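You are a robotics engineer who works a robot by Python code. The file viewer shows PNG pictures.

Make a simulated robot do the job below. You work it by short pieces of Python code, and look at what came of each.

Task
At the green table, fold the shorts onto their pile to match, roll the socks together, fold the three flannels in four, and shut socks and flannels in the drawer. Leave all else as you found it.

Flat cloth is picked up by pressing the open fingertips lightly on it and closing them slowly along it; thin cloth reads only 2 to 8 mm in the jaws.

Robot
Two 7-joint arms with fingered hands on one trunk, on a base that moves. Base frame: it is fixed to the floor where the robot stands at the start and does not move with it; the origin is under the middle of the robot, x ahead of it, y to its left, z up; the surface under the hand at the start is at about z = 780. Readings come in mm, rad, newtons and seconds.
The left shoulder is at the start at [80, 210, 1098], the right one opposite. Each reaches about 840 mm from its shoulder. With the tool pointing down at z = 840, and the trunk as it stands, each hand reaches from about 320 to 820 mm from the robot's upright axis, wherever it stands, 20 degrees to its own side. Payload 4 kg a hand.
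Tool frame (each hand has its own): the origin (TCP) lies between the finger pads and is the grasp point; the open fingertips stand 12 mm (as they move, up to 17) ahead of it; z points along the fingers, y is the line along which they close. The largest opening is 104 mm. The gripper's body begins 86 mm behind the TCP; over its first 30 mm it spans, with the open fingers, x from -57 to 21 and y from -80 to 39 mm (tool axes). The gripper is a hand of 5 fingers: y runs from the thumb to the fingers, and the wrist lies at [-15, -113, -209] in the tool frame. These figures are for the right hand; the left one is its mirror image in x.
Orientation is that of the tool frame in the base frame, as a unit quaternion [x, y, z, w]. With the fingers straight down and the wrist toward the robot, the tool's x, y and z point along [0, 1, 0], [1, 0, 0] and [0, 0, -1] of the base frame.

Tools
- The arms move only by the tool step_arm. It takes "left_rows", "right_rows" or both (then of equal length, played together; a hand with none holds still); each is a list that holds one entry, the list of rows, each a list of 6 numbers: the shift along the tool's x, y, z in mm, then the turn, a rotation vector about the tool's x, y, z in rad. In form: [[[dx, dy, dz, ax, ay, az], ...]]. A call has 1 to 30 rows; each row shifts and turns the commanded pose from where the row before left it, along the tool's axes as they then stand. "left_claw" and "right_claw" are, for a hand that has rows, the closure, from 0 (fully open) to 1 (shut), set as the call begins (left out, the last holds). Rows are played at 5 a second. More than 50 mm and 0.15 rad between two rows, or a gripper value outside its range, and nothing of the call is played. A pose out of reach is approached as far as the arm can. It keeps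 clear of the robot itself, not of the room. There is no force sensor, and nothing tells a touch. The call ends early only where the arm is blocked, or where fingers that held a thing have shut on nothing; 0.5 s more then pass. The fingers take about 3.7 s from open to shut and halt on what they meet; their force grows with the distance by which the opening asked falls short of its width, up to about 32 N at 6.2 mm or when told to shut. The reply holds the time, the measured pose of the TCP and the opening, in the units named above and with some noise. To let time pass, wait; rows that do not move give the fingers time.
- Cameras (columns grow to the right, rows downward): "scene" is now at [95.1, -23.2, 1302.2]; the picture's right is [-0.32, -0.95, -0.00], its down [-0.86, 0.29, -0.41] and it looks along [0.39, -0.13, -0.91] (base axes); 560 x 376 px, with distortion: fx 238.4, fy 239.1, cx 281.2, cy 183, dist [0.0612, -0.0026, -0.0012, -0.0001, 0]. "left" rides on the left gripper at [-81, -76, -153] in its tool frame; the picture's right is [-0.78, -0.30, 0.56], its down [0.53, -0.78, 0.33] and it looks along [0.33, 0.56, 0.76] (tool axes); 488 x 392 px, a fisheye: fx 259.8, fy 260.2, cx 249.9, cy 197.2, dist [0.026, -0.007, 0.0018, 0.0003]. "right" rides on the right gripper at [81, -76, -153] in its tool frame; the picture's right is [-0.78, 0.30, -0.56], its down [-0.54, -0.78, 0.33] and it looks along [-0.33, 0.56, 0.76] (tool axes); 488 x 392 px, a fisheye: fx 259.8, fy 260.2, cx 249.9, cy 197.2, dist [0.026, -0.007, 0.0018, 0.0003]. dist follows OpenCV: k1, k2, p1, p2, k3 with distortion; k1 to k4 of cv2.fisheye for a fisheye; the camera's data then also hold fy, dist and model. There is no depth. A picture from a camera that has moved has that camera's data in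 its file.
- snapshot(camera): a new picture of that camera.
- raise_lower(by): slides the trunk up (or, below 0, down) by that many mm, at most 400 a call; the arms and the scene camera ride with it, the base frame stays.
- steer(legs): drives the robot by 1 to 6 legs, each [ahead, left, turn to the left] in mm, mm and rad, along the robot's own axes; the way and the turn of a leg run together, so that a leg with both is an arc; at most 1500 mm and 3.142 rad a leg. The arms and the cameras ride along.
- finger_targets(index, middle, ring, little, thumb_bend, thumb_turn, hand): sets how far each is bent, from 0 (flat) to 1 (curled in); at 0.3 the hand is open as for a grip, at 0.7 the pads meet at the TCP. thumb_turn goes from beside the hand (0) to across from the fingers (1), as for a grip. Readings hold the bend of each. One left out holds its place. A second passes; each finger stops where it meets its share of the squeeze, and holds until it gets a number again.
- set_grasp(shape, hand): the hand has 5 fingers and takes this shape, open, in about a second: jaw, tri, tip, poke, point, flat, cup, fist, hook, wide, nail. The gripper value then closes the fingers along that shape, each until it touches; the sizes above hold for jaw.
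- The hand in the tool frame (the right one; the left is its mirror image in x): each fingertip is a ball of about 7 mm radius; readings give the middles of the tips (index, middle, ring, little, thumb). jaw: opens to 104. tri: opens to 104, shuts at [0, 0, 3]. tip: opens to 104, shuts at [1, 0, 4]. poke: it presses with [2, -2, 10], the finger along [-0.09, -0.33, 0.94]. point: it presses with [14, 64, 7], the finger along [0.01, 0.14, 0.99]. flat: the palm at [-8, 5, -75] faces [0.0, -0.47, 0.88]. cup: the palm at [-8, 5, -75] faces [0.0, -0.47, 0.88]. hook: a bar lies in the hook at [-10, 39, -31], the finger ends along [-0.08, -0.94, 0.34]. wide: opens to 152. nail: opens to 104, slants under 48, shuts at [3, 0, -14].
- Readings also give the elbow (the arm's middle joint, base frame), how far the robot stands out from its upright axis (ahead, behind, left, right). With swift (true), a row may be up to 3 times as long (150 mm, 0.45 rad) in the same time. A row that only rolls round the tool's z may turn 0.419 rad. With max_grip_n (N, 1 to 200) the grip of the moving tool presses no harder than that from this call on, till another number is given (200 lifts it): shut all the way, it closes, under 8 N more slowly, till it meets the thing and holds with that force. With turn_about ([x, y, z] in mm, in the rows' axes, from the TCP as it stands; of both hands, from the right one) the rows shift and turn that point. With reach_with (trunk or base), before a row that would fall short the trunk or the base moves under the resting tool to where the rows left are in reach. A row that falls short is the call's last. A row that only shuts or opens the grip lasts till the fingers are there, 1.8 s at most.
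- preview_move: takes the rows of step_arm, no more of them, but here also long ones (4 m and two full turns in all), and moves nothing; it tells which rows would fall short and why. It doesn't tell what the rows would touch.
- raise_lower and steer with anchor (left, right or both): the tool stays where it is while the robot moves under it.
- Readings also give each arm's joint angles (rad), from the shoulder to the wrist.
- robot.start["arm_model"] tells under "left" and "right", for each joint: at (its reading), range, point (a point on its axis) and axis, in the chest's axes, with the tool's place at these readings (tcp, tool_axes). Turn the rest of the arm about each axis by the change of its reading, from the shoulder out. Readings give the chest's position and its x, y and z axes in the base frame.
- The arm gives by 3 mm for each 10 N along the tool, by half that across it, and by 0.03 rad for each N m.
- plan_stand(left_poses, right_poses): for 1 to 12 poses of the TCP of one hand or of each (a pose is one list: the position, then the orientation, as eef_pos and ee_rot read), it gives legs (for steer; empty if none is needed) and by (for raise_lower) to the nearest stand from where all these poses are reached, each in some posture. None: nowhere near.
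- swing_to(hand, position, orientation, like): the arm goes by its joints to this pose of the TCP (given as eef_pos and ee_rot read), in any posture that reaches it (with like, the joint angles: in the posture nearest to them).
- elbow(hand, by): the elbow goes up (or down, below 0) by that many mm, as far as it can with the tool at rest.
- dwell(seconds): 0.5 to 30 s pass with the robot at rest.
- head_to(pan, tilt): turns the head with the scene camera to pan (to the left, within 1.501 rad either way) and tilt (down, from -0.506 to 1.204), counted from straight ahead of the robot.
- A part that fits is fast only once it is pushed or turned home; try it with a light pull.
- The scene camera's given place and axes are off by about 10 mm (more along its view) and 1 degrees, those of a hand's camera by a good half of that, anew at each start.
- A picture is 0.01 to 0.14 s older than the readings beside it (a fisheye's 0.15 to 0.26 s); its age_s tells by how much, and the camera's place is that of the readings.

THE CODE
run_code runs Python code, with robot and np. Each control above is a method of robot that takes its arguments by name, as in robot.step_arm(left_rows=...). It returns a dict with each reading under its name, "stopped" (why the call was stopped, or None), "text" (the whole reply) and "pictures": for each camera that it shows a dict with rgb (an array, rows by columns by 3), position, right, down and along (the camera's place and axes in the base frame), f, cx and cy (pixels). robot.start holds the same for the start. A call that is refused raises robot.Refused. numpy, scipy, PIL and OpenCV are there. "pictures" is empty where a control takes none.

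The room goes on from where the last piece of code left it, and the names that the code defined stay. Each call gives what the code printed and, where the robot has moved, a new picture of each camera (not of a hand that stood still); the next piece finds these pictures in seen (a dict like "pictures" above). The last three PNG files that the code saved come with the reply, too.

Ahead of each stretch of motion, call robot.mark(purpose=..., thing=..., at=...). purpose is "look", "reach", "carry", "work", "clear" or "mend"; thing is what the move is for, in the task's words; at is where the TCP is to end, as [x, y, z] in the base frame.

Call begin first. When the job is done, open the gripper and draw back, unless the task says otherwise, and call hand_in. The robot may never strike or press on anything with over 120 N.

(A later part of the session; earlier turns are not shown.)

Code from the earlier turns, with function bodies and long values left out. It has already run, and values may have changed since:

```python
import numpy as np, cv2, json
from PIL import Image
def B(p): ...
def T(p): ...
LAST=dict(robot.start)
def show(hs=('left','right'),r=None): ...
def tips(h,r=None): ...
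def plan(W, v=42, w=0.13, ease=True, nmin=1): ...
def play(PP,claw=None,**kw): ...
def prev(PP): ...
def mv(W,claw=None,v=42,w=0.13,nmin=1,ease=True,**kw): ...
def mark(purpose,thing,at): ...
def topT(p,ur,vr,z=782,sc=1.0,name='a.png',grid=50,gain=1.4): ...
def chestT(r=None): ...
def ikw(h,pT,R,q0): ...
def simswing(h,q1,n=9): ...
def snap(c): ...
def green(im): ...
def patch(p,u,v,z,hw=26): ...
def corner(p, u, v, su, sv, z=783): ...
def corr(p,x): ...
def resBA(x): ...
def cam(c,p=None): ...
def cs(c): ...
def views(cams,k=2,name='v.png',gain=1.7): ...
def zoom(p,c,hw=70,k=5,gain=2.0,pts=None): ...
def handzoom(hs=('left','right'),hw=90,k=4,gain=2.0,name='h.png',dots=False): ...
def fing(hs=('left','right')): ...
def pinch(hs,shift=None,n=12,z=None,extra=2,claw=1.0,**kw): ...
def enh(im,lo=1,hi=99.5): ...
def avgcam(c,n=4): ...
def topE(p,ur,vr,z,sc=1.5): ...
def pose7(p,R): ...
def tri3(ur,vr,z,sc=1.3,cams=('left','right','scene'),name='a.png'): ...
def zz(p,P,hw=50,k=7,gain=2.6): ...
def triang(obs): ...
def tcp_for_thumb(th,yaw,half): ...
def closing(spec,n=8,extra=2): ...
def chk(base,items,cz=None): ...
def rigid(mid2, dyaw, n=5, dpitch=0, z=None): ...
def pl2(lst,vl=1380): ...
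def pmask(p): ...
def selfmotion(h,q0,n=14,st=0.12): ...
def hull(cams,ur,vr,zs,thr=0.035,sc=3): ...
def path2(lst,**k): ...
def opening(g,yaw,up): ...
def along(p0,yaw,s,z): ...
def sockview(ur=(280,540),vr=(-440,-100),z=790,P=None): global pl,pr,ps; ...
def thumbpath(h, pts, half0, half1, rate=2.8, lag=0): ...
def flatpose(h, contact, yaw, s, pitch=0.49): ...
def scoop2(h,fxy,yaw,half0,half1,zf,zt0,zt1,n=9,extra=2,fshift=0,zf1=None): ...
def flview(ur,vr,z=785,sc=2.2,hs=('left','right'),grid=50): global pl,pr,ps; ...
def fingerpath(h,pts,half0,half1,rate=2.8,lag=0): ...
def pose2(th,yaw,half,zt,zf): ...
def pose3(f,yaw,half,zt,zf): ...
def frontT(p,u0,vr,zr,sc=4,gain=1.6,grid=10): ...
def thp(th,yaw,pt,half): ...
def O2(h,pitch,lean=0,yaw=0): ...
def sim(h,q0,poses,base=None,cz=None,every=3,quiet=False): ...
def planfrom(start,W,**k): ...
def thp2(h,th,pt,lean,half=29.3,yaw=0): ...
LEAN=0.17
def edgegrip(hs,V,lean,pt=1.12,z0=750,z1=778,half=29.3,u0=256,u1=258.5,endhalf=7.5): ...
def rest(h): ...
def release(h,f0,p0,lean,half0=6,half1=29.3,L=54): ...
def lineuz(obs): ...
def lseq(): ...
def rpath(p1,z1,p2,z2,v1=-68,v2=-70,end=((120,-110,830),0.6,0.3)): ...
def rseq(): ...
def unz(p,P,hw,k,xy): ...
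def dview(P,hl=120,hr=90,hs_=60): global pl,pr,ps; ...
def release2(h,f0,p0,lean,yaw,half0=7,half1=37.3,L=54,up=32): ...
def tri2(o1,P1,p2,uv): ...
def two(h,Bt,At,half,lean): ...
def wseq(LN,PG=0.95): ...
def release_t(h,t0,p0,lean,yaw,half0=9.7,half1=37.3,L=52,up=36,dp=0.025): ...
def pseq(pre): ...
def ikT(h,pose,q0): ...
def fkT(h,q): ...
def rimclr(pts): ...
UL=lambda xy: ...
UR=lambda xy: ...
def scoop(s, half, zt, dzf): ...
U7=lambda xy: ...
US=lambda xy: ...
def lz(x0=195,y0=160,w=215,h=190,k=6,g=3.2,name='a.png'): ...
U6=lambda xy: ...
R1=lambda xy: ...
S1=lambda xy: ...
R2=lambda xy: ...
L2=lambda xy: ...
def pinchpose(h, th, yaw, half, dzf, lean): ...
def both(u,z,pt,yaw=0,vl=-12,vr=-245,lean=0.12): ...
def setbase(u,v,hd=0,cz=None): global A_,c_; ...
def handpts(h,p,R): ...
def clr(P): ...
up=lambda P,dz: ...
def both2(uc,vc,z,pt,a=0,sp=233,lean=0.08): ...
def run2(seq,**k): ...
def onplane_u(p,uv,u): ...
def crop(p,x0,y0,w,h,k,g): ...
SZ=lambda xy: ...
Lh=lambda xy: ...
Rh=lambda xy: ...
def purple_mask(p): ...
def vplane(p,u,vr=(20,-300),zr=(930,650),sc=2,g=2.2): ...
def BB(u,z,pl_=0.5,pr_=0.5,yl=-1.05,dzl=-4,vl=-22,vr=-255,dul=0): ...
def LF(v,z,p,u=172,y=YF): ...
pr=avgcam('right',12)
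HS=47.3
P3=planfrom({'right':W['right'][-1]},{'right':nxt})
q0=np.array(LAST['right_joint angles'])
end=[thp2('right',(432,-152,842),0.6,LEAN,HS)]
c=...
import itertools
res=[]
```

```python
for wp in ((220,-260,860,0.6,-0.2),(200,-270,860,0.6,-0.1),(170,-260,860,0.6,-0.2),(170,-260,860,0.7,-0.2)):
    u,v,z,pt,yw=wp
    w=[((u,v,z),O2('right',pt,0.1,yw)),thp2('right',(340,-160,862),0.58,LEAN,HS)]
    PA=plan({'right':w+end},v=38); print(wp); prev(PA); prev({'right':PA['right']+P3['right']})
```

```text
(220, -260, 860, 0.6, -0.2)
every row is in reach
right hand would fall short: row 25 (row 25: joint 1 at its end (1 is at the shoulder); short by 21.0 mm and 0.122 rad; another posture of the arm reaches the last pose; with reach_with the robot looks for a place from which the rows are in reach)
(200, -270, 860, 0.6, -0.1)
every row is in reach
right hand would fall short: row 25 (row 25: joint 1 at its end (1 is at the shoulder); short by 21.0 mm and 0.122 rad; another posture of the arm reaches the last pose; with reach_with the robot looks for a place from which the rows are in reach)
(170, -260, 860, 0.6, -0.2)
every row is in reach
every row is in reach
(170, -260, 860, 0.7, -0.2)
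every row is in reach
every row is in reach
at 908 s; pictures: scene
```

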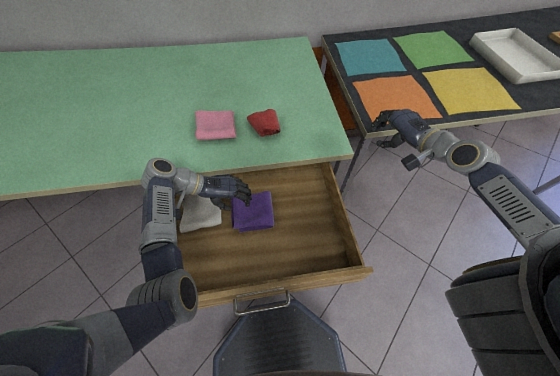

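```python
W={'left':[((165,-5,800),O2('left',0.35,0.03,-1.45)),((180,150,880),O2('left',0.5,0.05,-1.15)),((200,230,885),O2('left',0.55,0.05,-1.05))],
   'right':[((170,-260,860),O2('right',0.6,0.1,-0.2)),thp2('right',(340,-160,862),0.58,LEAN,HS),thp2('right',(432,-152,842),0.6,LEAN,HS)]}
PA=plan(W,v=38); print([round(clr(handpts('left',T(p),R))) for p,R in PA['left']])
if prev(PA):
    mark('reach','socks',thp2('right',(432,-152,812),0.6,LEAN,HS)[0])
    play(PA,{'right':1-80/104}); show(); print(np.round(tips('right'),1))
    dview((432,-150,805),hl=40,hr=100,hs_=35)
```

```text
[43, 48, 49, 49, 49, 52, 62, 67, 73, 79, 84, 88, 90, 88, 85, 84]
every row is in reach
left tcp [199.9 228.9 884.8] ypr [-1.056  0.554 -0.05 ] d_cmd [-0.1 -1.1 -0.2] w 50.4 elbow [-84. 211. 925.] q [ 0.61  0.65  0.2   1.13  1.12 -1.94 -1.45]
right tcp [ 469.2 -153.3  870.2] ypr [0.004 0.599 0.167] d_cmd [-0.4 -0.9 -0.6] w 82.7 elbow [ -39. -242.  946.] q [-0.29  0.77  0.2   0.85 -0.11 -0.35  0.11]
t 912.9 chest [-299.5  -89.2 1175.3] hd -0.003 out [830.0, 270.0, 570.0, 290.0]
[[ 509.3 -146.5  894.4]
 [ 511.1 -163.7  891.5]
 [ 511.9 -180.4  893.8]
 [ 505.7 -198.3  904.6]
 [ 431.6 -152.8  839.9]]
at 913 s; pictures: scene, right, left, h.png
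```

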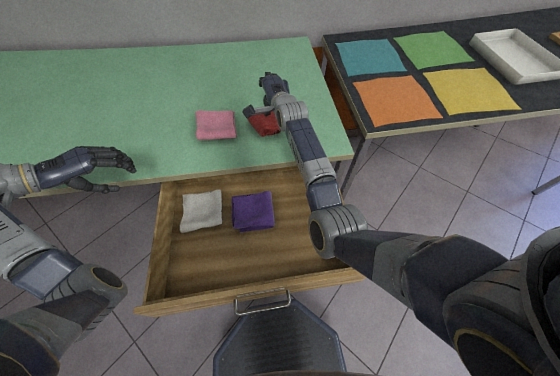

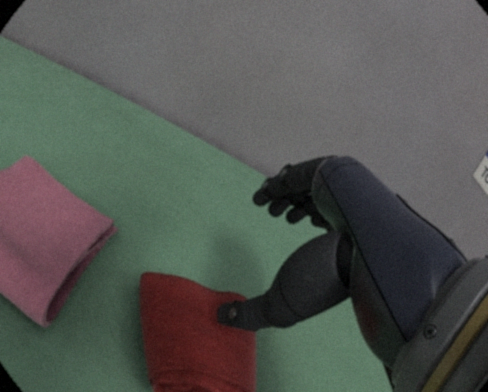

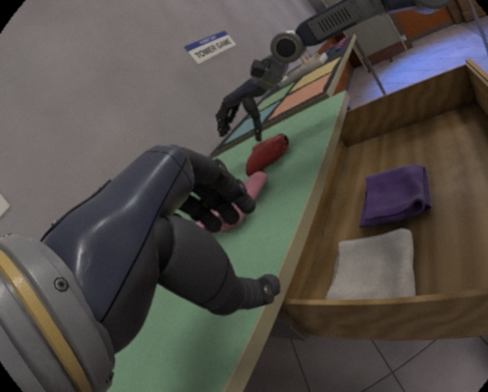

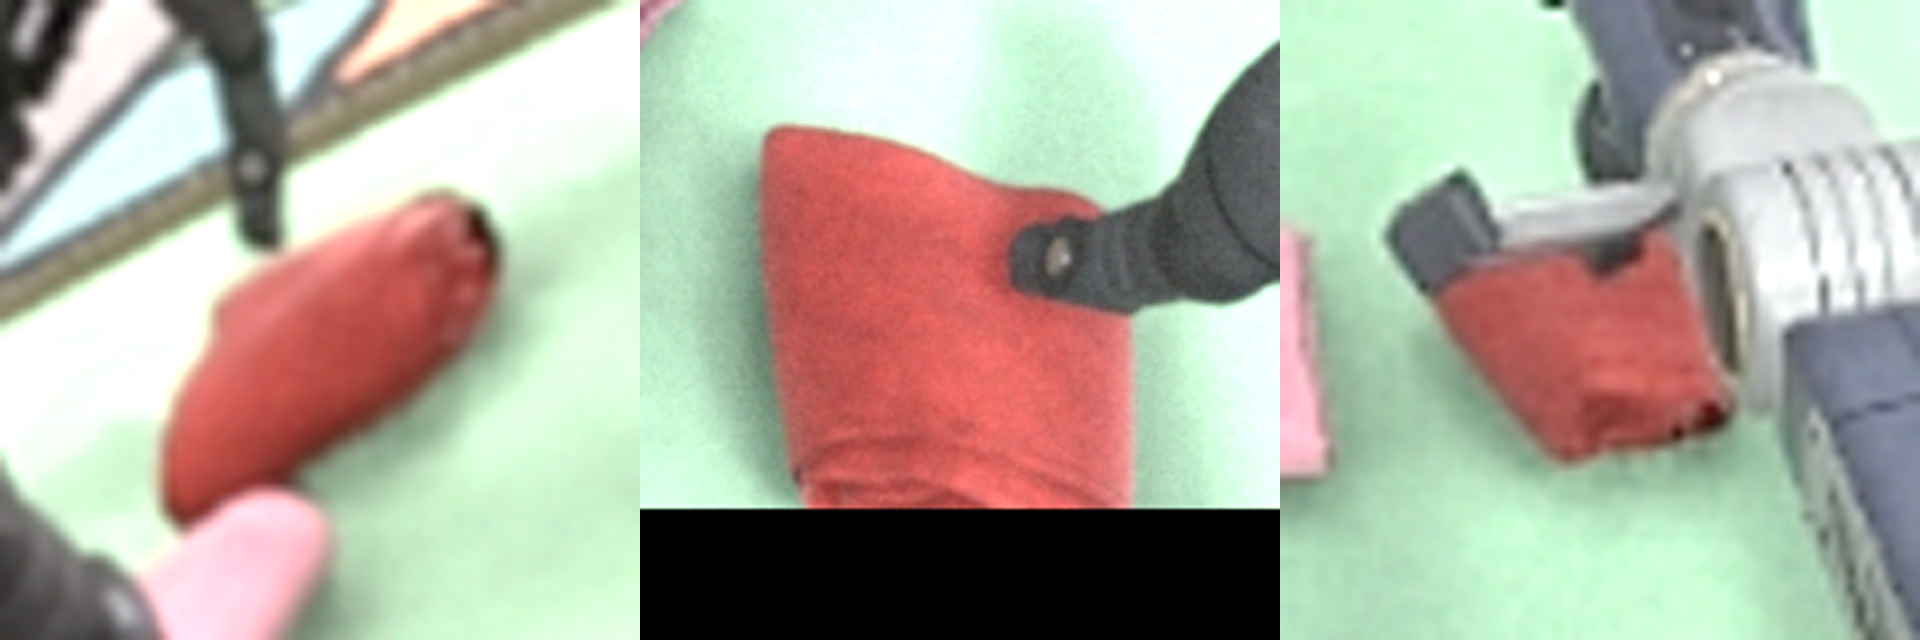

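```python
a=topT(pr,(350,520),(-230,-60),z=808,sc=4,name=None,grid=20,gain=2.2)
mv({'right':[thp2('right',(428,-149,826),0.6,LEAN,48.6),thp2('right',(428,-149,808),0.6,LEAN,48.6)]},v=8); show(('right',)); fing(('right',)); print(np.round(tips('right')[4],1))
dview((432,-150,805),hl=40,hr=100,hs_=35)
Image.fromarray(np.hstack([a,topT(pr,(350,520),(-230,-60),z=808,sc=4,name=None,grid=20,gain=2.2)])).save('a.png')
```

```text
right tcp [ 466.2 -150.1  837.7] ypr [0.006 0.6   0.167] d_cmd [-0.5 -0.6  0.1] w 78.5 elbow [ -43. -241.  943.] q [-0.3   0.75  0.22  0.77 -0.13 -0.25  0.13]
t 914.4 chest [-299.9  -89.2 1175.3] hd -0.003 out [820.0, 270.0, 570.0, 290.0]
right bend [0.39, 0.4, 0.39, 0.39, 0.41, 0.99] tips(tool) [[6.1, 46.8, 3.7], [-11.4, 46.6, 4.2], [0.5, -47.0, 3.5]] tipz [861.9 859.  861.4 808.4]
[ 429.3 -149.2  808.4]
at 914 s; pictures: scene, right, h.png, a.png
```

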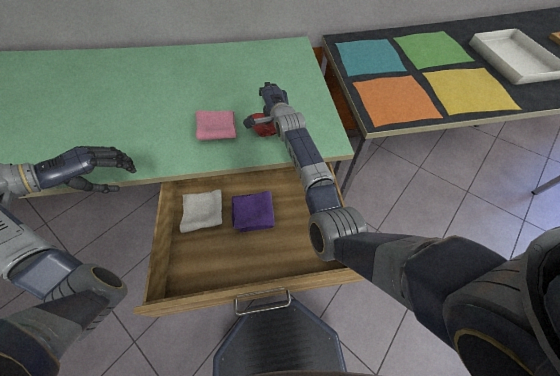

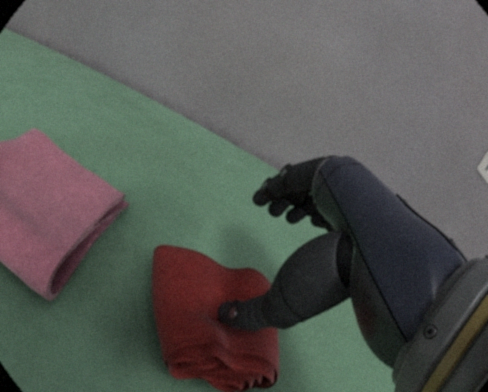

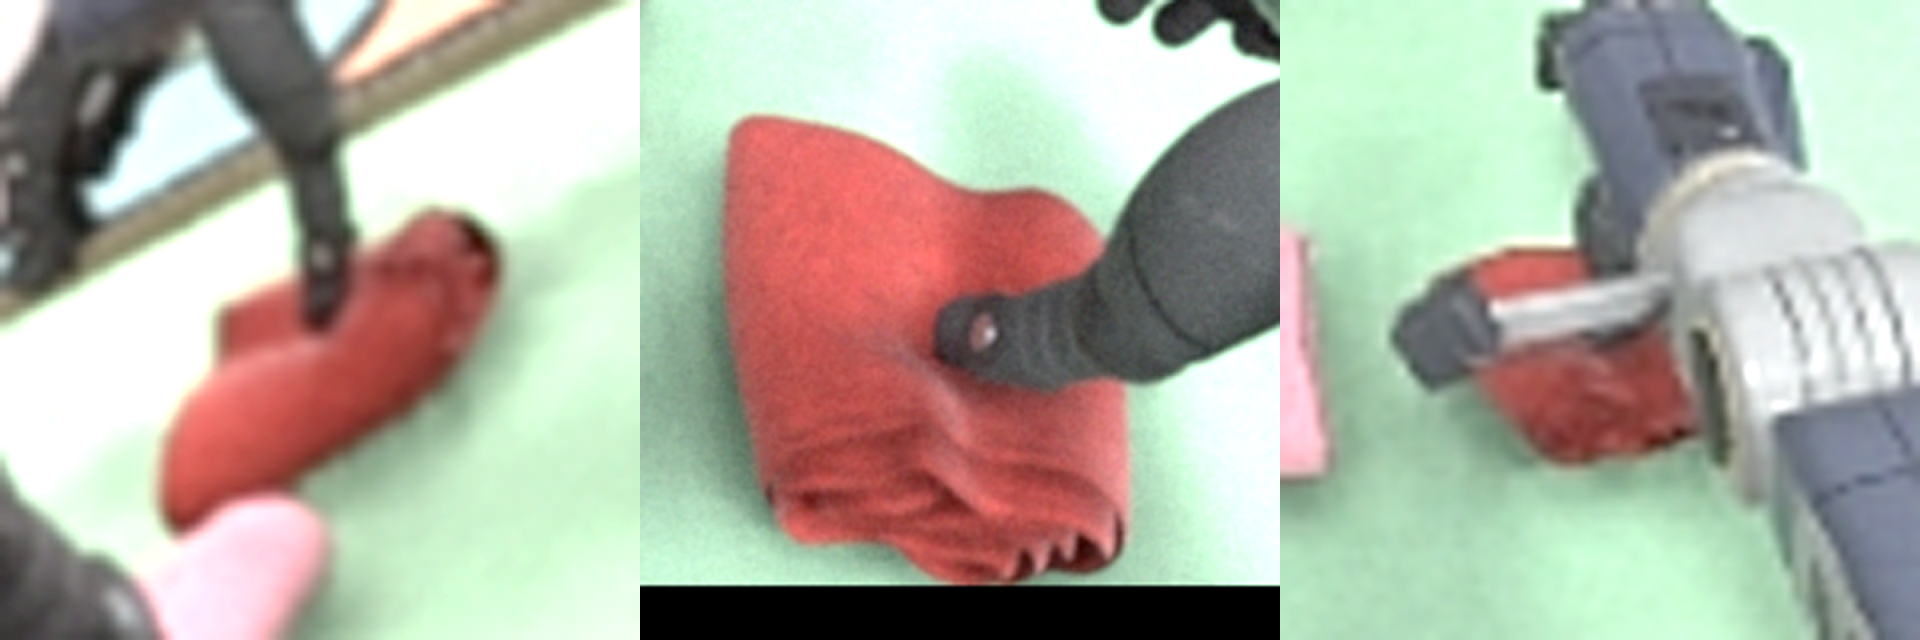

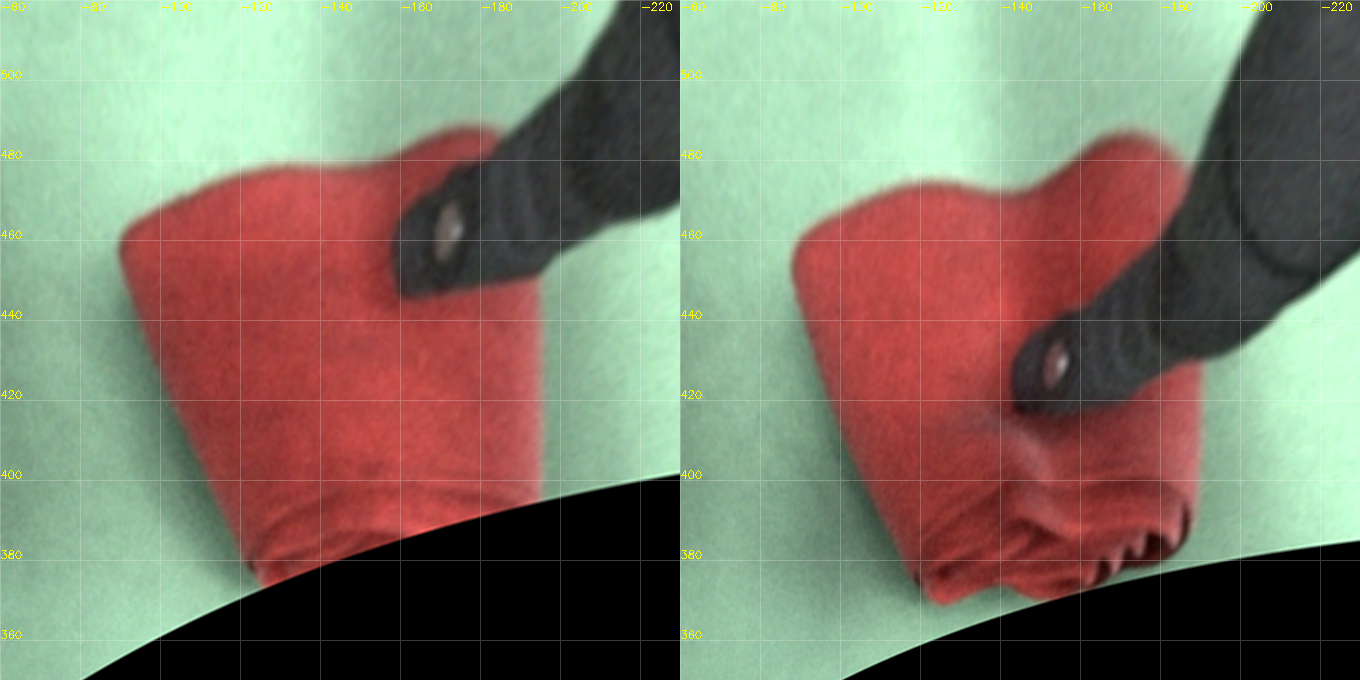

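```python
mark('carry','socks',thp2('right',(285,-149,806),0.6,LEAN,47)[0])
mv({'right':[thp2('right',(425,-149,805.5),0.6,LEAN,47.5),thp2('right',(385,-149,805.5),0.6,LEAN,47.5)]},v=9); show(('right',)); fing(('right',)); print(np.round(tips('right')[4],1))
dview((388,-150,805),hl=40,hr=100,hs_=35)
```

```text
right tcp [ 422.9 -150.5  836. ] ypr [0.004 0.6   0.169] d_cmd [ 0.1 -1.1  1.6] w 81.4 elbow [ -85. -244.  915.] q [-0.36  0.59  0.24  1.02 -0.14 -0.34  0.16]
t 916.3 chest [-300.1  -89.1 1175.3] hd -0.003 out [780.0, 270.0, 570.0, 290.0]
right bend [0.39, 0.4, 0.39, 0.39, 0.39, 0.99] tips(tool) [[6.1, 46.8, 3.7], [-11.4, 46.6, 4.2], [0.4, -47.5, 2.8]] tipz [860.3 857.3 859.7 806.9]
[ 385.2 -149.8  806.9]
at 918 s; pictures: scene, right, h.png
```

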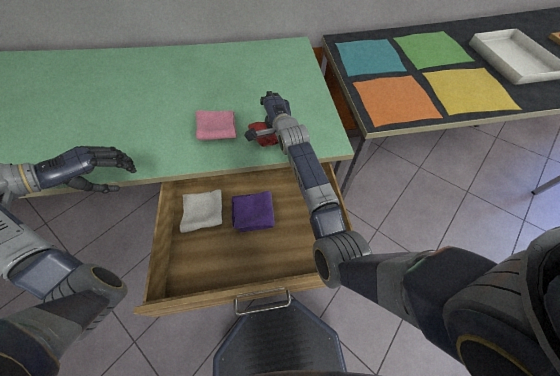

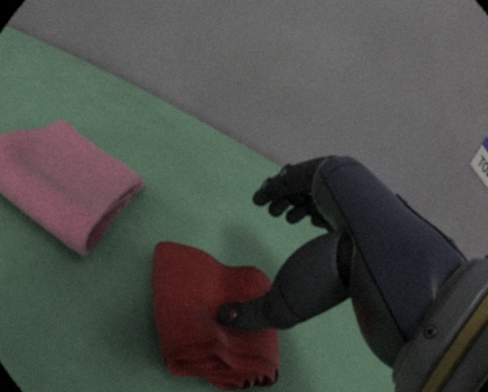

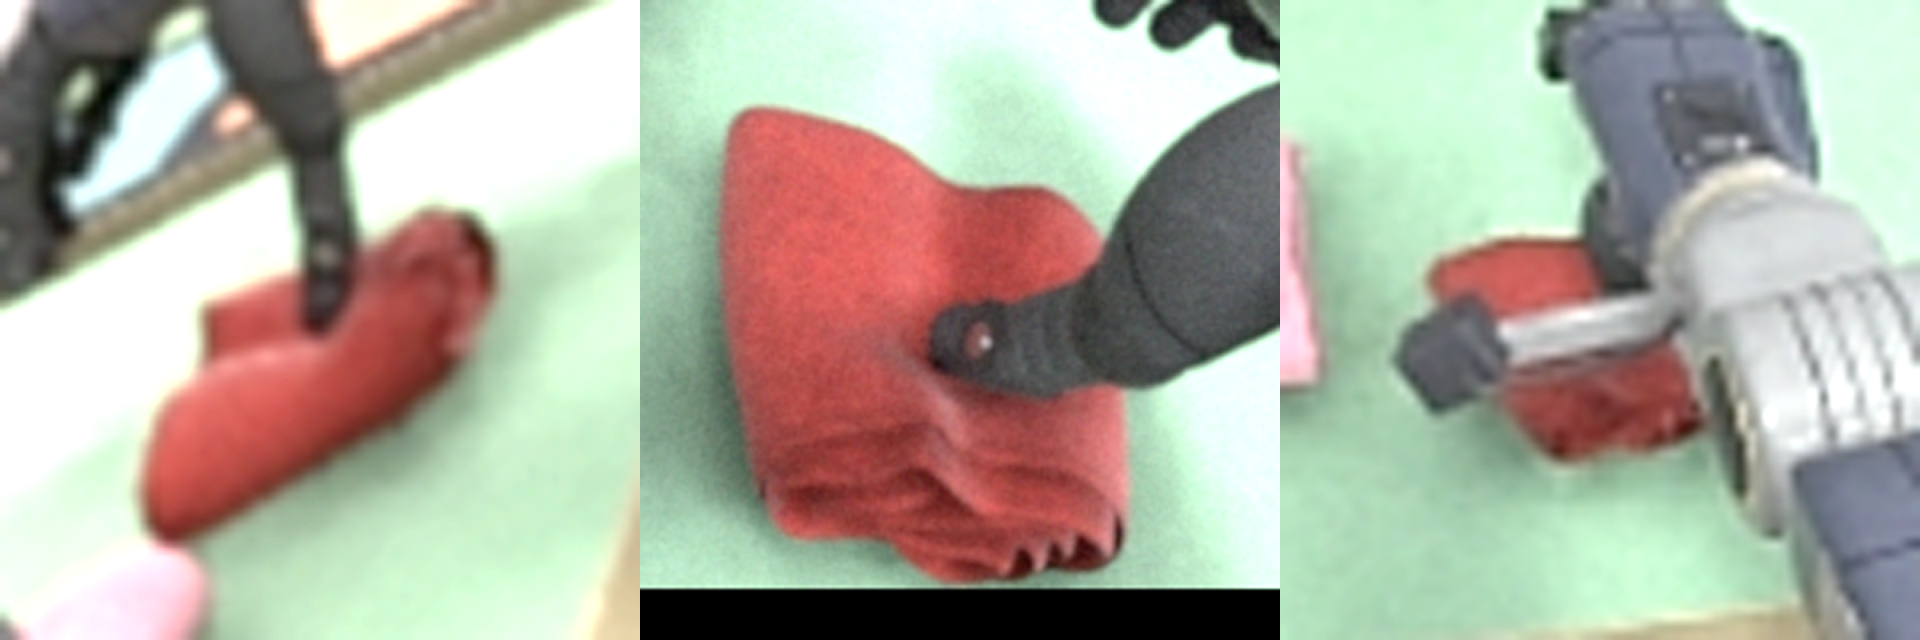

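```python
mv({'right':[thp2('right',(286,-149,805.5),0.6,LEAN,47.5)]},v=16); show(('right',)); fing(('right',)); print(np.round(tips('right')[4],1))
dview((286,-150,800),hl=45,hr=100,hs_=35)
Image.fromarray(topT(pr,(210,370),(-230,-60),z=795,sc=4,name=None,grid=20,gain=2.2)).save('a.png')
nxt=[thp2('right',(284,-149,836),0.62,LEAN,HS),thp2('right',(226,-150,834),0.76,LEAN,HS),thp2('right',(202,-152,792),0.92,LEAN,HS),thp2('right',(218,-153,757),1.0,LEAN,HS)]
nx2=[thp2('right',(253,-153,760),1.0,LEAN,HS),((265,-152,800),O2('right',1.0,LEAN)),((230,-140,850),O2('right',0.9,LEAN,0.1)),((110,-40,830),O2('right',0.7,0.08,1.0)),((60,50,740),O2('right',0.65,0.05,1.5)),((60,20,678),O2('right',0.62,0.05,1.57))]
PA=plan({'right':nxt},v=20,w=0.1); P3=planfrom({'right':nxt[-1]},{'right':nx2})
print(sim('right',LAST['right_joint angles'],PA['right']+P3['right'],every=3)[1:]); prev({'right':PA['right']+P3['right']})
```

```text
right tcp [ 323.6 -150.4  834.8] ypr [0.004 0.599 0.167] d_cmd [-0.1 -0.9  0.4] w 78.0 elbow [-174. -266.  881.] q [-0.52  0.26  0.29  1.45 -0.25 -0.45  0.33]
t 919.6 chest [-300.5  -89.1 1175.3] hd -0.003 out [680.0, 270.0, 570.0, 300.0]
right bend [0.39, 0.4, 0.39, 0.39, 0.4, 0.99] tips(tool) [[6.1, 46.8, 3.7], [-11.4, 46.6, 4.2], [0.6, -46.0, 2.7]] tipz [859.  856.1 858.4 806.7]
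[ 287.1 -149.5  806.7]
   right 2 [ 309. -149.  867.] [-0.55  0.22  0.3   1.56 -0.29 -0.47  0.37] el [-187. -269.  879.] e 0.0 m 1.0
   right 5 [ 253. -151.  867.] [-0.7  -0.02  0.32  1.71 -0.75 -0.35  0.88] el [-246. -309.  876.] e 0.0 m 0.86
   right 8 [ 230. -153.  820.] [-0.75 -0.13  0.29  1.52 -2.1  -0.38  2.26] el [-270. -334.  881.] e 0.0 m 0.74
   right 11 [ 261. -154.  800.] [-0.81 -0.02  0.44  1.32 -2.53 -0.42  2.66] el [-246. -310.  876.] e 0.1 m 0.33
   right 14 [ 220. -135.  850.] [-0.5  -0.15  0.14  1.68 -1.7  -0.06  1.83] el [-280. -326.  882.] e 0.3 m 0.89
   right 17 [165. -98. 845.] [-0.45 -0.2   0.18  1.77 -1.83  0.4   1.91] el [-297. -330.  886.] e 0.0 m 0.79
   right 20 [118. -50. 833.] [-0.49 -0.13  0.24  1.75 -1.88  0.79  1.91] el [-278. -322.  881.] e 0.0 m 0.82
   right 23 [ 73.  26. 786.] [-0.57  0.02  0.18  1.5  -1.84  0.98  1.72] el [-237. -303.  876.] e 0.0 m 1.03
   right 26 [ 59.  31. 694.] [-0.52  0.19  0.2   1.05 -1.8   1.19  1.36] el [-193. -277.  877.] e 0.0 m 0.82
   right 27 [ 60.  20. 678.] [-0.49  0.21  0.21  0.98 -1.81  1.23  1.29] el [-188. -275.  878.] e 0.0 m 0.78
(np.float64(0.33), np.float64(0.3))
every row is in reach
at 920 s; pictures: scene, right, h.png, a.png
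```

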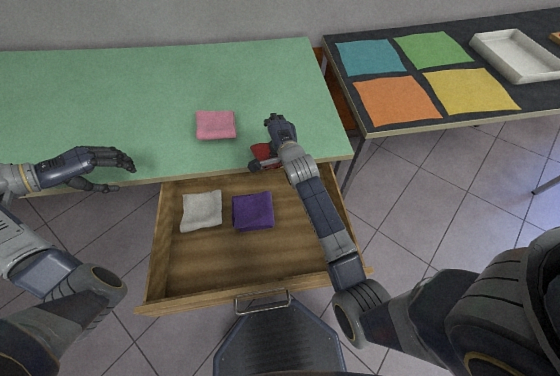

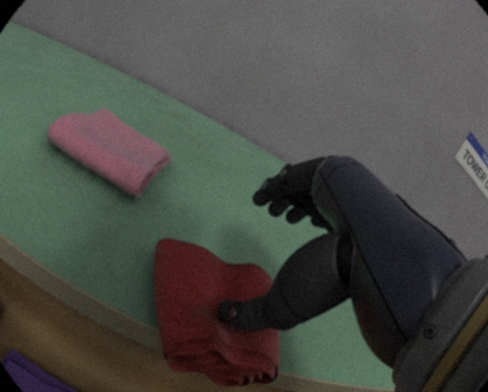

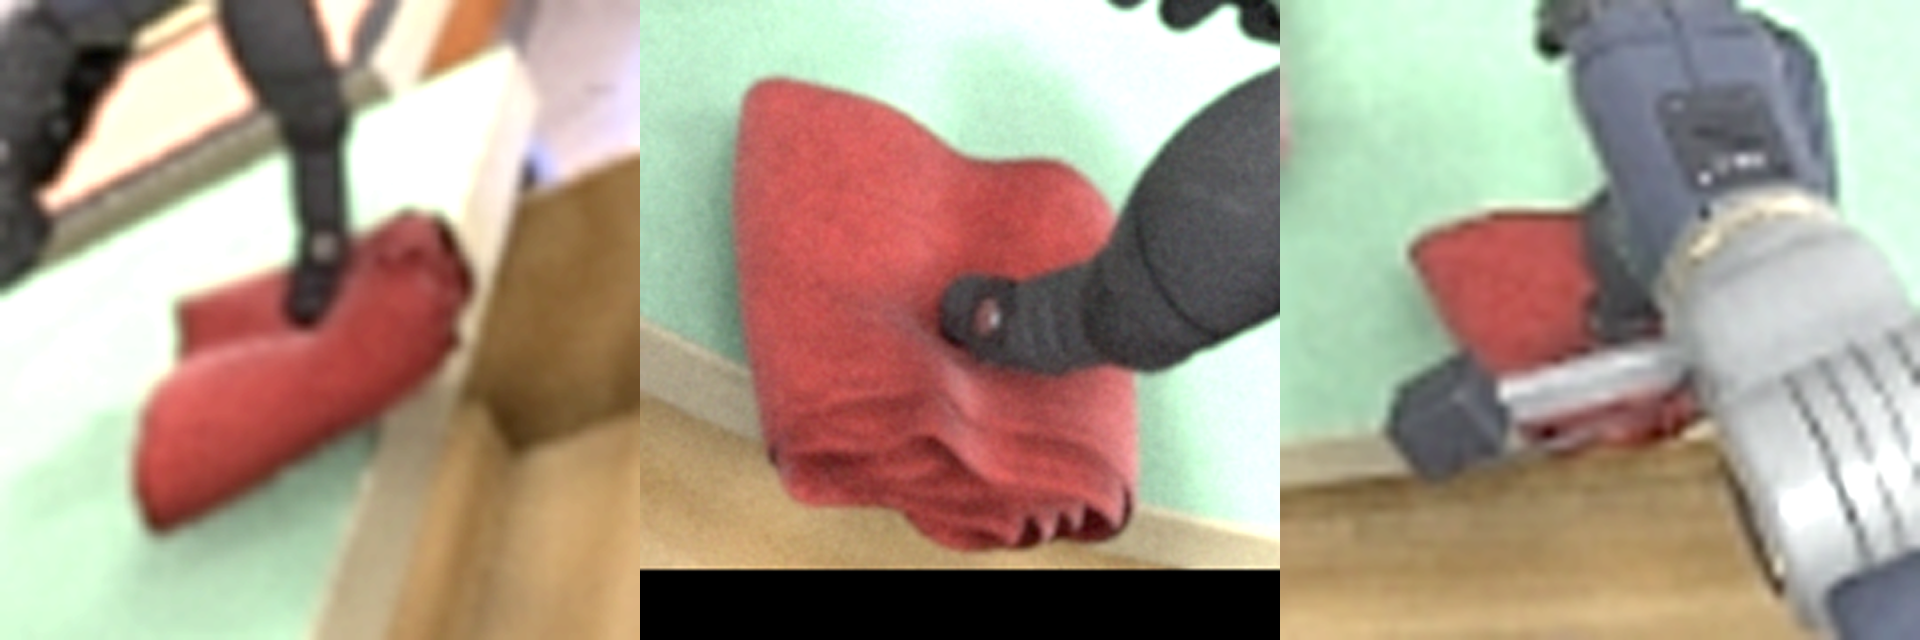

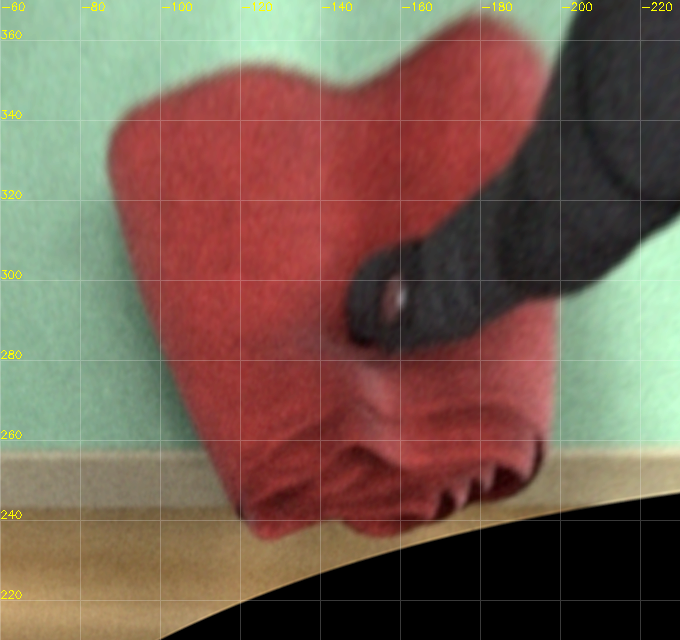

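```python
mv({'right':[thp2('right',(276,-149,806),0.6,LEAN,47.0)]},v=6)
mark('reach','socks',thp2('right',(253,-153,760),1.0,LEAN,HS)[0])
nxt=[thp2('right',(276,-149,836),0.62,LEAN,HS),thp2('right',(220,-150,834),0.76,LEAN,HS),thp2('right',(198,-152,792),0.92,LEAN,HS),thp2('right',(216,-153,757),1.0,LEAN,HS)]
PA=plan({'right':nxt},v=18,w=0.1)
if prev(PA):
    play(PA); show(('right',)); print(np.round(tips('right'),1))
    dview((262,-150,790),hl=50,hr=100,hs_=35)
    Image.fromarray(frontT(pr,240,(-230,-70),(730,850),5,2.4)).save('a.png')
```

```text
every row is in reach
right tcp [ 238.8 -155.2  797.8] ypr [0.012 0.998 0.159] d_cmd [-0.6 -1.8 -0.4] w 79.6 elbow [-261. -333.  879.] q [-0.89 -0.1   0.44  1.38 -2.39 -0.47  2.55]
t 923.5 chest [-300.4  -89.4 1175.3] hd -0.003 out [580.0, 270.0, 570.0, 310.0]
[[ 266.4 -148.3  835.7]
 [ 269.2 -165.5  833.7]
 [ 269.  -182.1  836.3]
 [ 259.2 -200.1  843.8]
 [ 214.9 -156.1  755.3]]
at 923 s; pictures: scene, right, h.png, a.png
```

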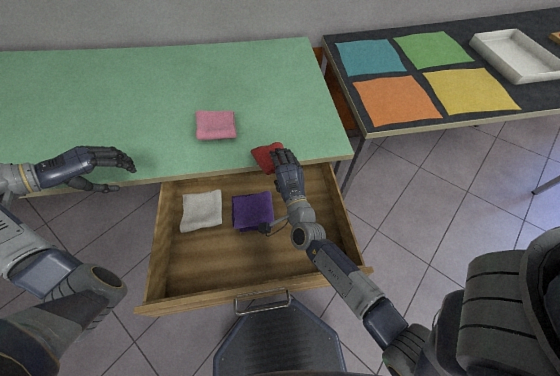

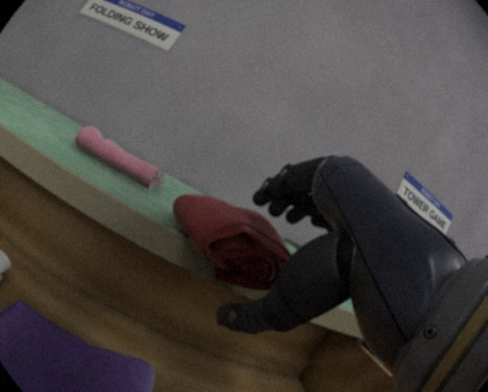

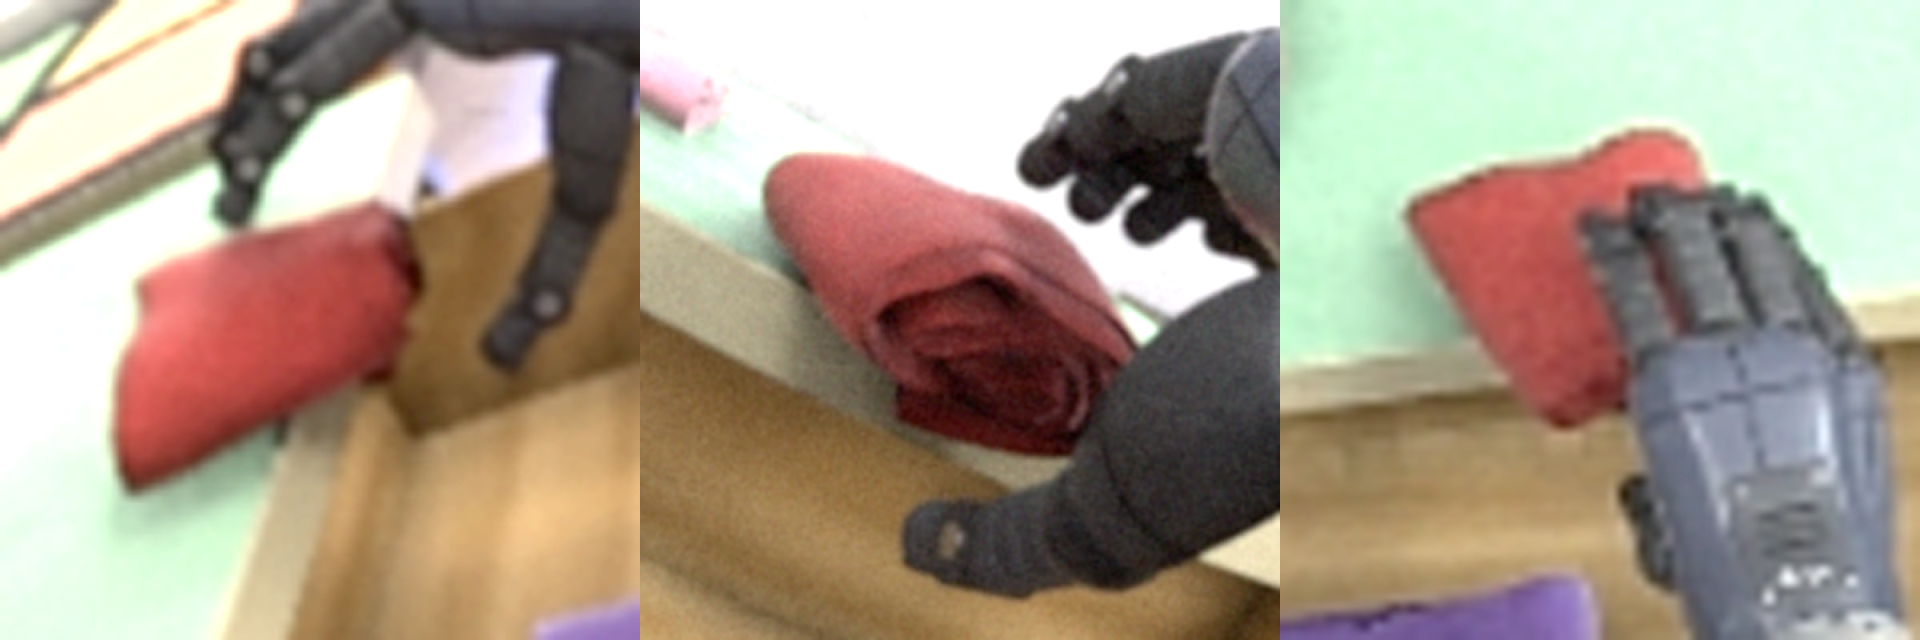

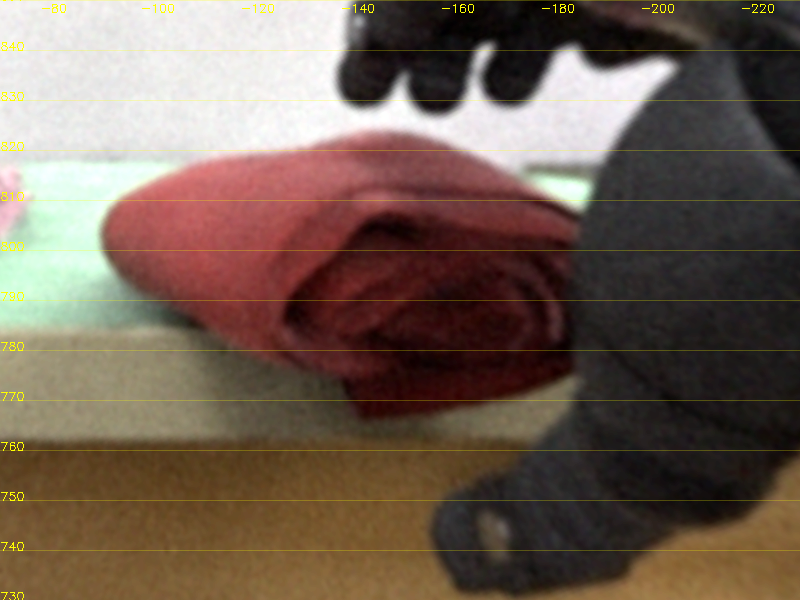

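```python
h='right'; vv=-155; half=47.1; endhalf=16
mv({h:[thp2(h,(254.5,vv,757),1.0,LEAN,half)]},v=12)
n=(half-endhalf)/2.8; PP=[]
for i in range(int(np.ceil(n))+2):
    s=min(1,(i+1)/n); hf=half+(endhalf-half)*s; s2=min(1,(i+1)/(0.6*n))
    p,R=thp2(h,(254.5+4*s2,vv,757+18*s2+2*s),1.0,LEAN,hf); PP.append((B(p),R))
mark('reach','socks',T(PP[-1][0]))
play({h:PP},{h:1},max_grip_n=12); show((h,)); fing((h,)); print(np.round(tips(h),1))
dview((262,-150,790),hl=50,hr=100,hs_=35)
```

```text
right tcp [ 265.  -157.4  794.4] ypr [0.012 1.006 0.158] d_cmd [ 0.  -2.   2.6] w 14.6 elbow [-244. -310.  876.] q [-0.87 -0.01  0.52  1.29 -2.61 -0.43  2.72]
t 928.2 chest [-301.   -89.3 1175.3] hd -0.003 out [590.0, 270.0, 570.0, 300.0]
right bend [0.62, 0.62, 0.67, 0.69, 0.64, 1.0] tips(tool) [[5.0, 15.7, 4.8], [-11.4, 16.6, 4.9], [-0.1, -14.2, 2.8]] tipz [805.5 804.9 801.2 780.9]
[[ 276.7 -151.6  805.5]
 [ 279.6 -167.8  804.9]
 [ 275.7 -184.8  801.2]
 [ 267.  -200.9  805.6]
 [ 259.7 -157.2  780.9]]
at 928 s; pictures: scene, right, h.png
```

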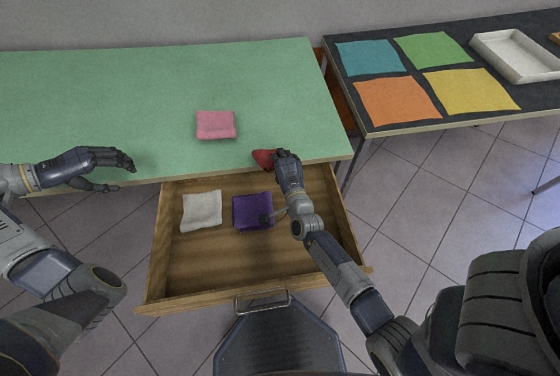

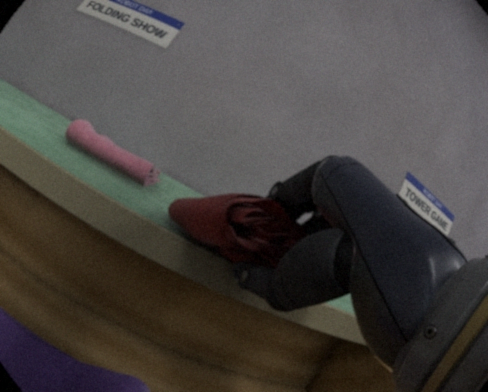

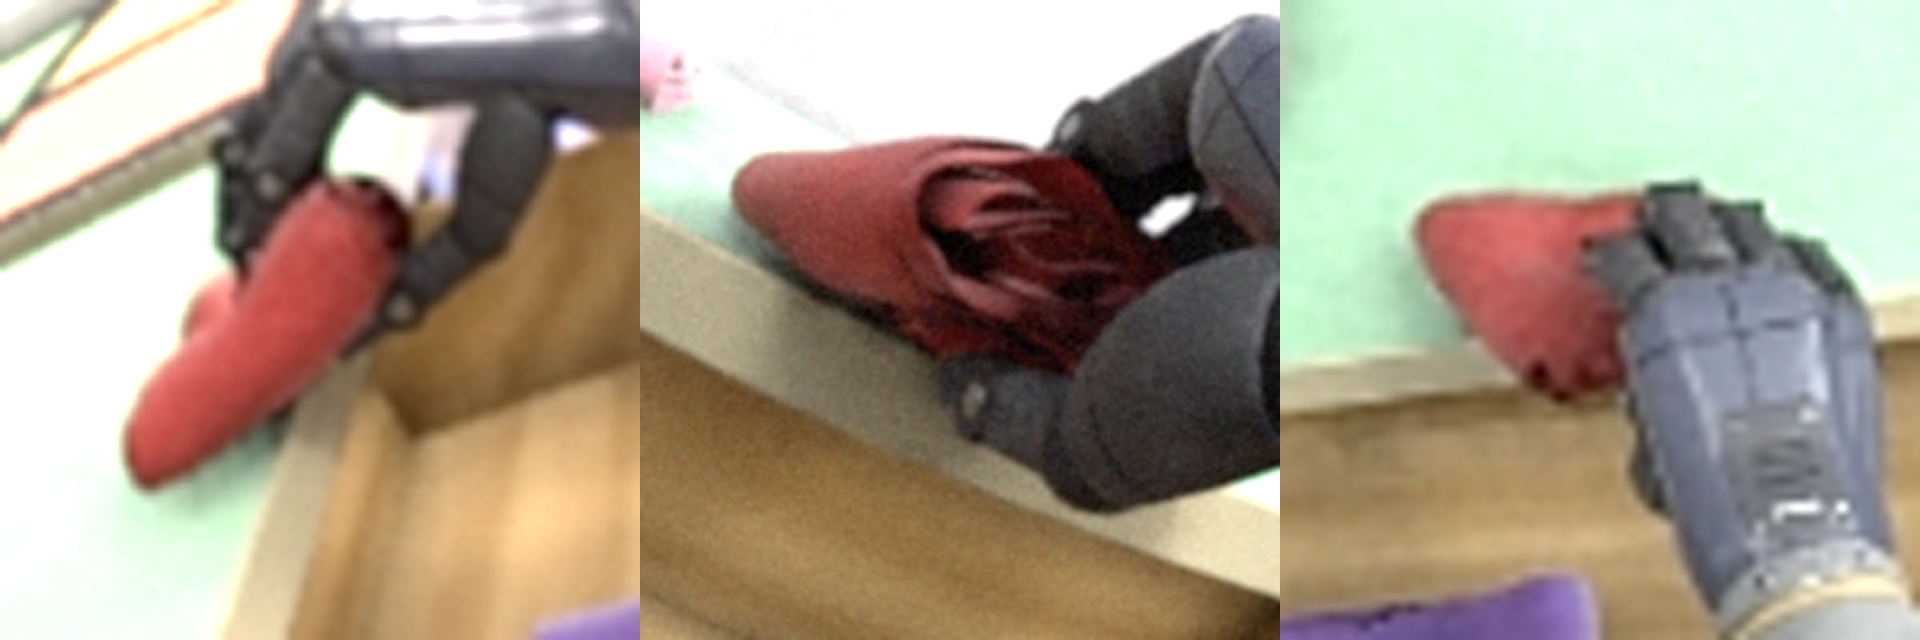

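```python
h='right'
WA=[((256,-155,822),O2(h,1.02,LEAN)),((205,-140,835),O2(h,1.0,0.14,0.15))]
WB=[((120,-60,820),O2(h,0.92,0.08,0.85)),((58,40,760),O2(h,0.85,0.03,1.5)),((52,44,725),O2(h,0.82,0.02,1.57))]
WC=[((52,30,692),O2(h,0.8,0.02,1.57)),((52,12,673),O2(h,0.78,0.02,1.57))]
PA=plan({h:WA+WB+WC},v=25,w=0.1); print(sim(h,LAST['right_joint angles'],PA[h],every=3)[1:]); ok=prev(PA)
print([round(clr(handpts(h,T(p),R)[18:])) for p,R in PA[h]])
if ok:
    mark('carry','socks',(52,12,673))
    mv({h:WA},v=14,w=0.08); show((h,)); fing((h,))
    dview((225,-140,810),hl=55,hr=100,hs_=40)
```

```text
right 2 [ 233. -150.  831.] [-0.9  -0.14  0.46  1.5  -2.39 -0.36  2.55] el [-267. -339.  881.] e 0.0 m 0.46
   right 5 [ 178. -123.  834.] [-1.14 -0.33  0.57  1.64 -2.54 -0.3   2.8 ] el [-281. -397.  898.] e 0.1 m 0.2
   right 8 [142. -87. 827.] [-1.69 -0.57  0.82  1.64 -2.44 -0.35  2.93] el [-218. -473.  931.] e 0.0 m 0.07
   right 11 [109. -44. 815.] [-1.84 -0.64  0.83  1.66 -2.47 -0.31  2.97] el [-188. -486.  944.] e 28.7 m 0.03
   right 14 [ 76.  13. 790.] [-1.84 -0.54  0.79  1.63 -2.64 -0.23  2.97] el [-194. -462.  926.] e 73.6 m 0.03
   right 17 [ 54.  43. 744.] [-1.84 -0.47  0.74  1.53 -2.81 -0.24  2.97] el [-198. -445.  915.] e 116.4 m 0.03
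   right 20 [ 52.  21. 681.] [-1.84 -0.47  0.7   1.37 -2.83 -0.34  2.97] el [-197. -446.  915.] e 125.1 m 0.03
   right 21 [ 52.  12. 673.] [-1.84 -0.48  0.7   1.35 -2.83 -0.36  2.97] el [-196. -450.  918.] e 125.4 m 0.03
(np.float64(0.03), np.float64(125.4))
right hand would fall short: row 11, 12, 13, 14, 15, 16, 17, 18, 19 (row 11: joint 1, 7 at its end (1 is at the shoulder); short by 8.0 mm and 0.052 rad; another posture of the arm reaches the last pose; with reach_with the robot looks for a place from which the rows are in reach)
[79, 80, 74, 69, 69, 70, 71, 73, 75, 77, 81, 85, 82, 76, 68, 61, 55, 46, 29, 18, 18, 18]
at 928 s; pictures: scene
```

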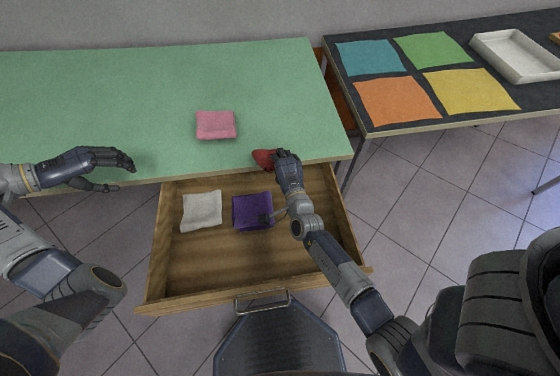

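```python
res=[]
for u,v,z,pt,yw,ln in itertools.product((190,230),(-140,-110),(835,860),(0.75,0.85,0.95),(0.0,0.15,0.35),(0.1,0.17)):
    WA=[((256,-155,822),O2(h,1.0,LEAN)),((u,v,z),O2(h,pt,ln,yw))]
    WB=[((120,-45,825),O2(h,0.8,0.08,0.95)),((58,40,760),O2(h,0.82,0.03,1.5)),((52,44,725),O2(h,0.82,0.02,1.57))]
    PA=plan({h:WA+WB+WC},v=25,w=0.1); q,m,e=sim(h,LAST['right_joint angles'],PA[h],quiet=True)
    res.append((e,-m,len(PA[h]),(u,v,z,pt,yw,ln),np.round(q,2).tolist()))
res.sort(key=lambda r:(r[0]>2,-r[3][3],r[1]))
print(sum(r[0]<2 for r in res),len(res))
for r in [r for r in res if r[0]<2][:24]: print(r)
```

```text
81 144
(np.float64(0.3), np.float64(-0.33), 25, (230, -110, 860, 0.95, 0.0, 0.1), [-0.84, 0.25, 0.84, 0.84, -1.85, 1.41, 1.05])
(np.float64(0.3), np.float64(-0.33), 24, (230, -110, 860, 0.95, 0.0, 0.17), [-0.85, 0.25, 0.87, 0.84, -1.87, 1.41, 1.05])
(np.float64(0.2), np.float64(-0.33), 22, (190, -110, 860, 0.85, 0.35, 0.1), [-0.3, 0.19, 0.02, 0.84, -1.57, 1.28, 1.07])
(np.float64(0.3), np.float64(-0.33), 22, (230, -140, 835, 0.85, 0.15, 0.17), [-0.49, 0.2, 0.3, 0.84, -1.65, 1.32, 1.07])
(np.float64(0.2), np.float64(-0.33), 22, (230, -110, 860, 0.85, 0.35, 0.1), [-0.7, 0.22, 0.62, 0.84, -1.76, 1.37, 1.06])
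(np.float64(0.2), np.float64(-0.32), 25, (190, -140, 835, 0.85, 0.0, 0.1), [-0.78, 0.23, 0.74, 0.84, -1.81, 1.39, 1.05])
(np.float64(0.2), np.float64(-0.32), 23, (190, -140, 835, 0.85, 0.15, 0.1), [-0.67, 0.22, 0.56, 0.84, -1.74, 1.36, 1.06])
(np.float64(0.3), np.float64(-0.32), 25, (190, -110, 835, 0.85, 0.0, 0.17), [-0.75, 0.23, 0.69, 0.84, -1.79, 1.38, 1.06])
(np.float64(0.3), np.float64(-0.32), 23, (190, -110, 835, 0.85, 0.15, 0.17), [-0.65, 0.21, 0.54, 0.84, -1.73, 1.35, 1.06])
(np.float64(0.3), np.float64(-0.18), 23, (230, -140, 835, 0.85, 0.0, 0.17), [-1.01, 0.33, 1.23, 0.84, -2.07, 1.5, 1.01])
(np.float64(0.3), np.float64(-0.06), 24, (190, -110, 835, 0.85, 0.15, 0.1), [-1.01, 0.33, 1.23, 0.84, -2.07, 1.5, 1.01])
(np.float64(0.3), np.float64(-0.04), 22, (230, -140, 835, 0.85, 0.15, 0.1), [-1.01, 0.33, 1.22, 0.84, -2.07, 1.49, 1.01])
(np.float64(0.3), np.float64(-0.04), 24, (230, -110, 835, 0.85, 0.0, 0.17), [-1.01, 0.33, 1.23, 0.84, -2.07, 1.5, 1.01])
(np.float64(0.3), np.float64(-0.03), 25, (190, -140, 860, 0.85, 0.0, 0.1), [-1.01, 0.33, 1.22, 0.84, -2.07, 1.5, 1.01])
(np.float64(0.3), np.float64(-0.03), 25, (190, -140, 860, 0.85, 0.0, 0.17), [-1.01, 0.33, 1.22, 0.84, -2.07, 1.5, 1.01])
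(np.float64(0.2), np.float64(-0.03), 24, (190, -140, 860, 0.85, 0.15, 0.1), [-1.01, 0.33, 1.22, 0.84, -2.07, 1.5, 1.01])
(np.float64(0.3), np.float64(-0.03), 23, (190, -140, 860, 0.85, 0.15, 0.17), [-1.01, 0.33, 1.22, 0.84, -2.07, 1.5, 1.01])
(np.float64(0.3), np.float64(-0.03), 25, (190, -110, 835, 0.85, 0.0, 0.1), [-1.01, 0.33, 1.22, 0.84, -2.07, 1.49, 1.01])
(np.float64(0.3), np.float64(-0.03), 26, (190, -110, 860, 0.85, 0.0, 0.1), [-1.01, 0.33, 1.23, 0.84, -2.07, 1.5, 1.01])
(np.float64(0.3), np.float64(-0.03), 25, (190, -110, 860, 0.85, 0.0, 0.17), [-1.01, 0.33, 1.22, 0.84, -2.07, 1.49, 1.01])
(np.float64(0.3), np.float64(-0.03), 24, (190, -110, 860, 0.85, 0.15, 0.1), [-1.01, 0.33, 1.22, 0.84, -2.07, 1.49, 1.01])
(np.float64(0.3), np.float64(-0.03), 23, (190, -110, 860, 0.85, 0.15, 0.17), [-1.01, 0.33, 1.22, 0.84, -2.07, 1.5, 1.01])
(np.float64(0.3), np.float64(-0.03), 24, (230, -140, 835, 0.85, 0.0, 0.1), [-1.01, 0.33, 1.23, 0.84, -2.07, 1.5, 1.01])
(np.float64(0.2), np.float64(-0.03), 24, (230, -140, 860, 0.85, 0.0, 0.1), [-1.01, 0.33, 1.22, 0.84, -2.07, 1.5, 1.01])
at 928 s; pictures: none, as the robot has not moved
```

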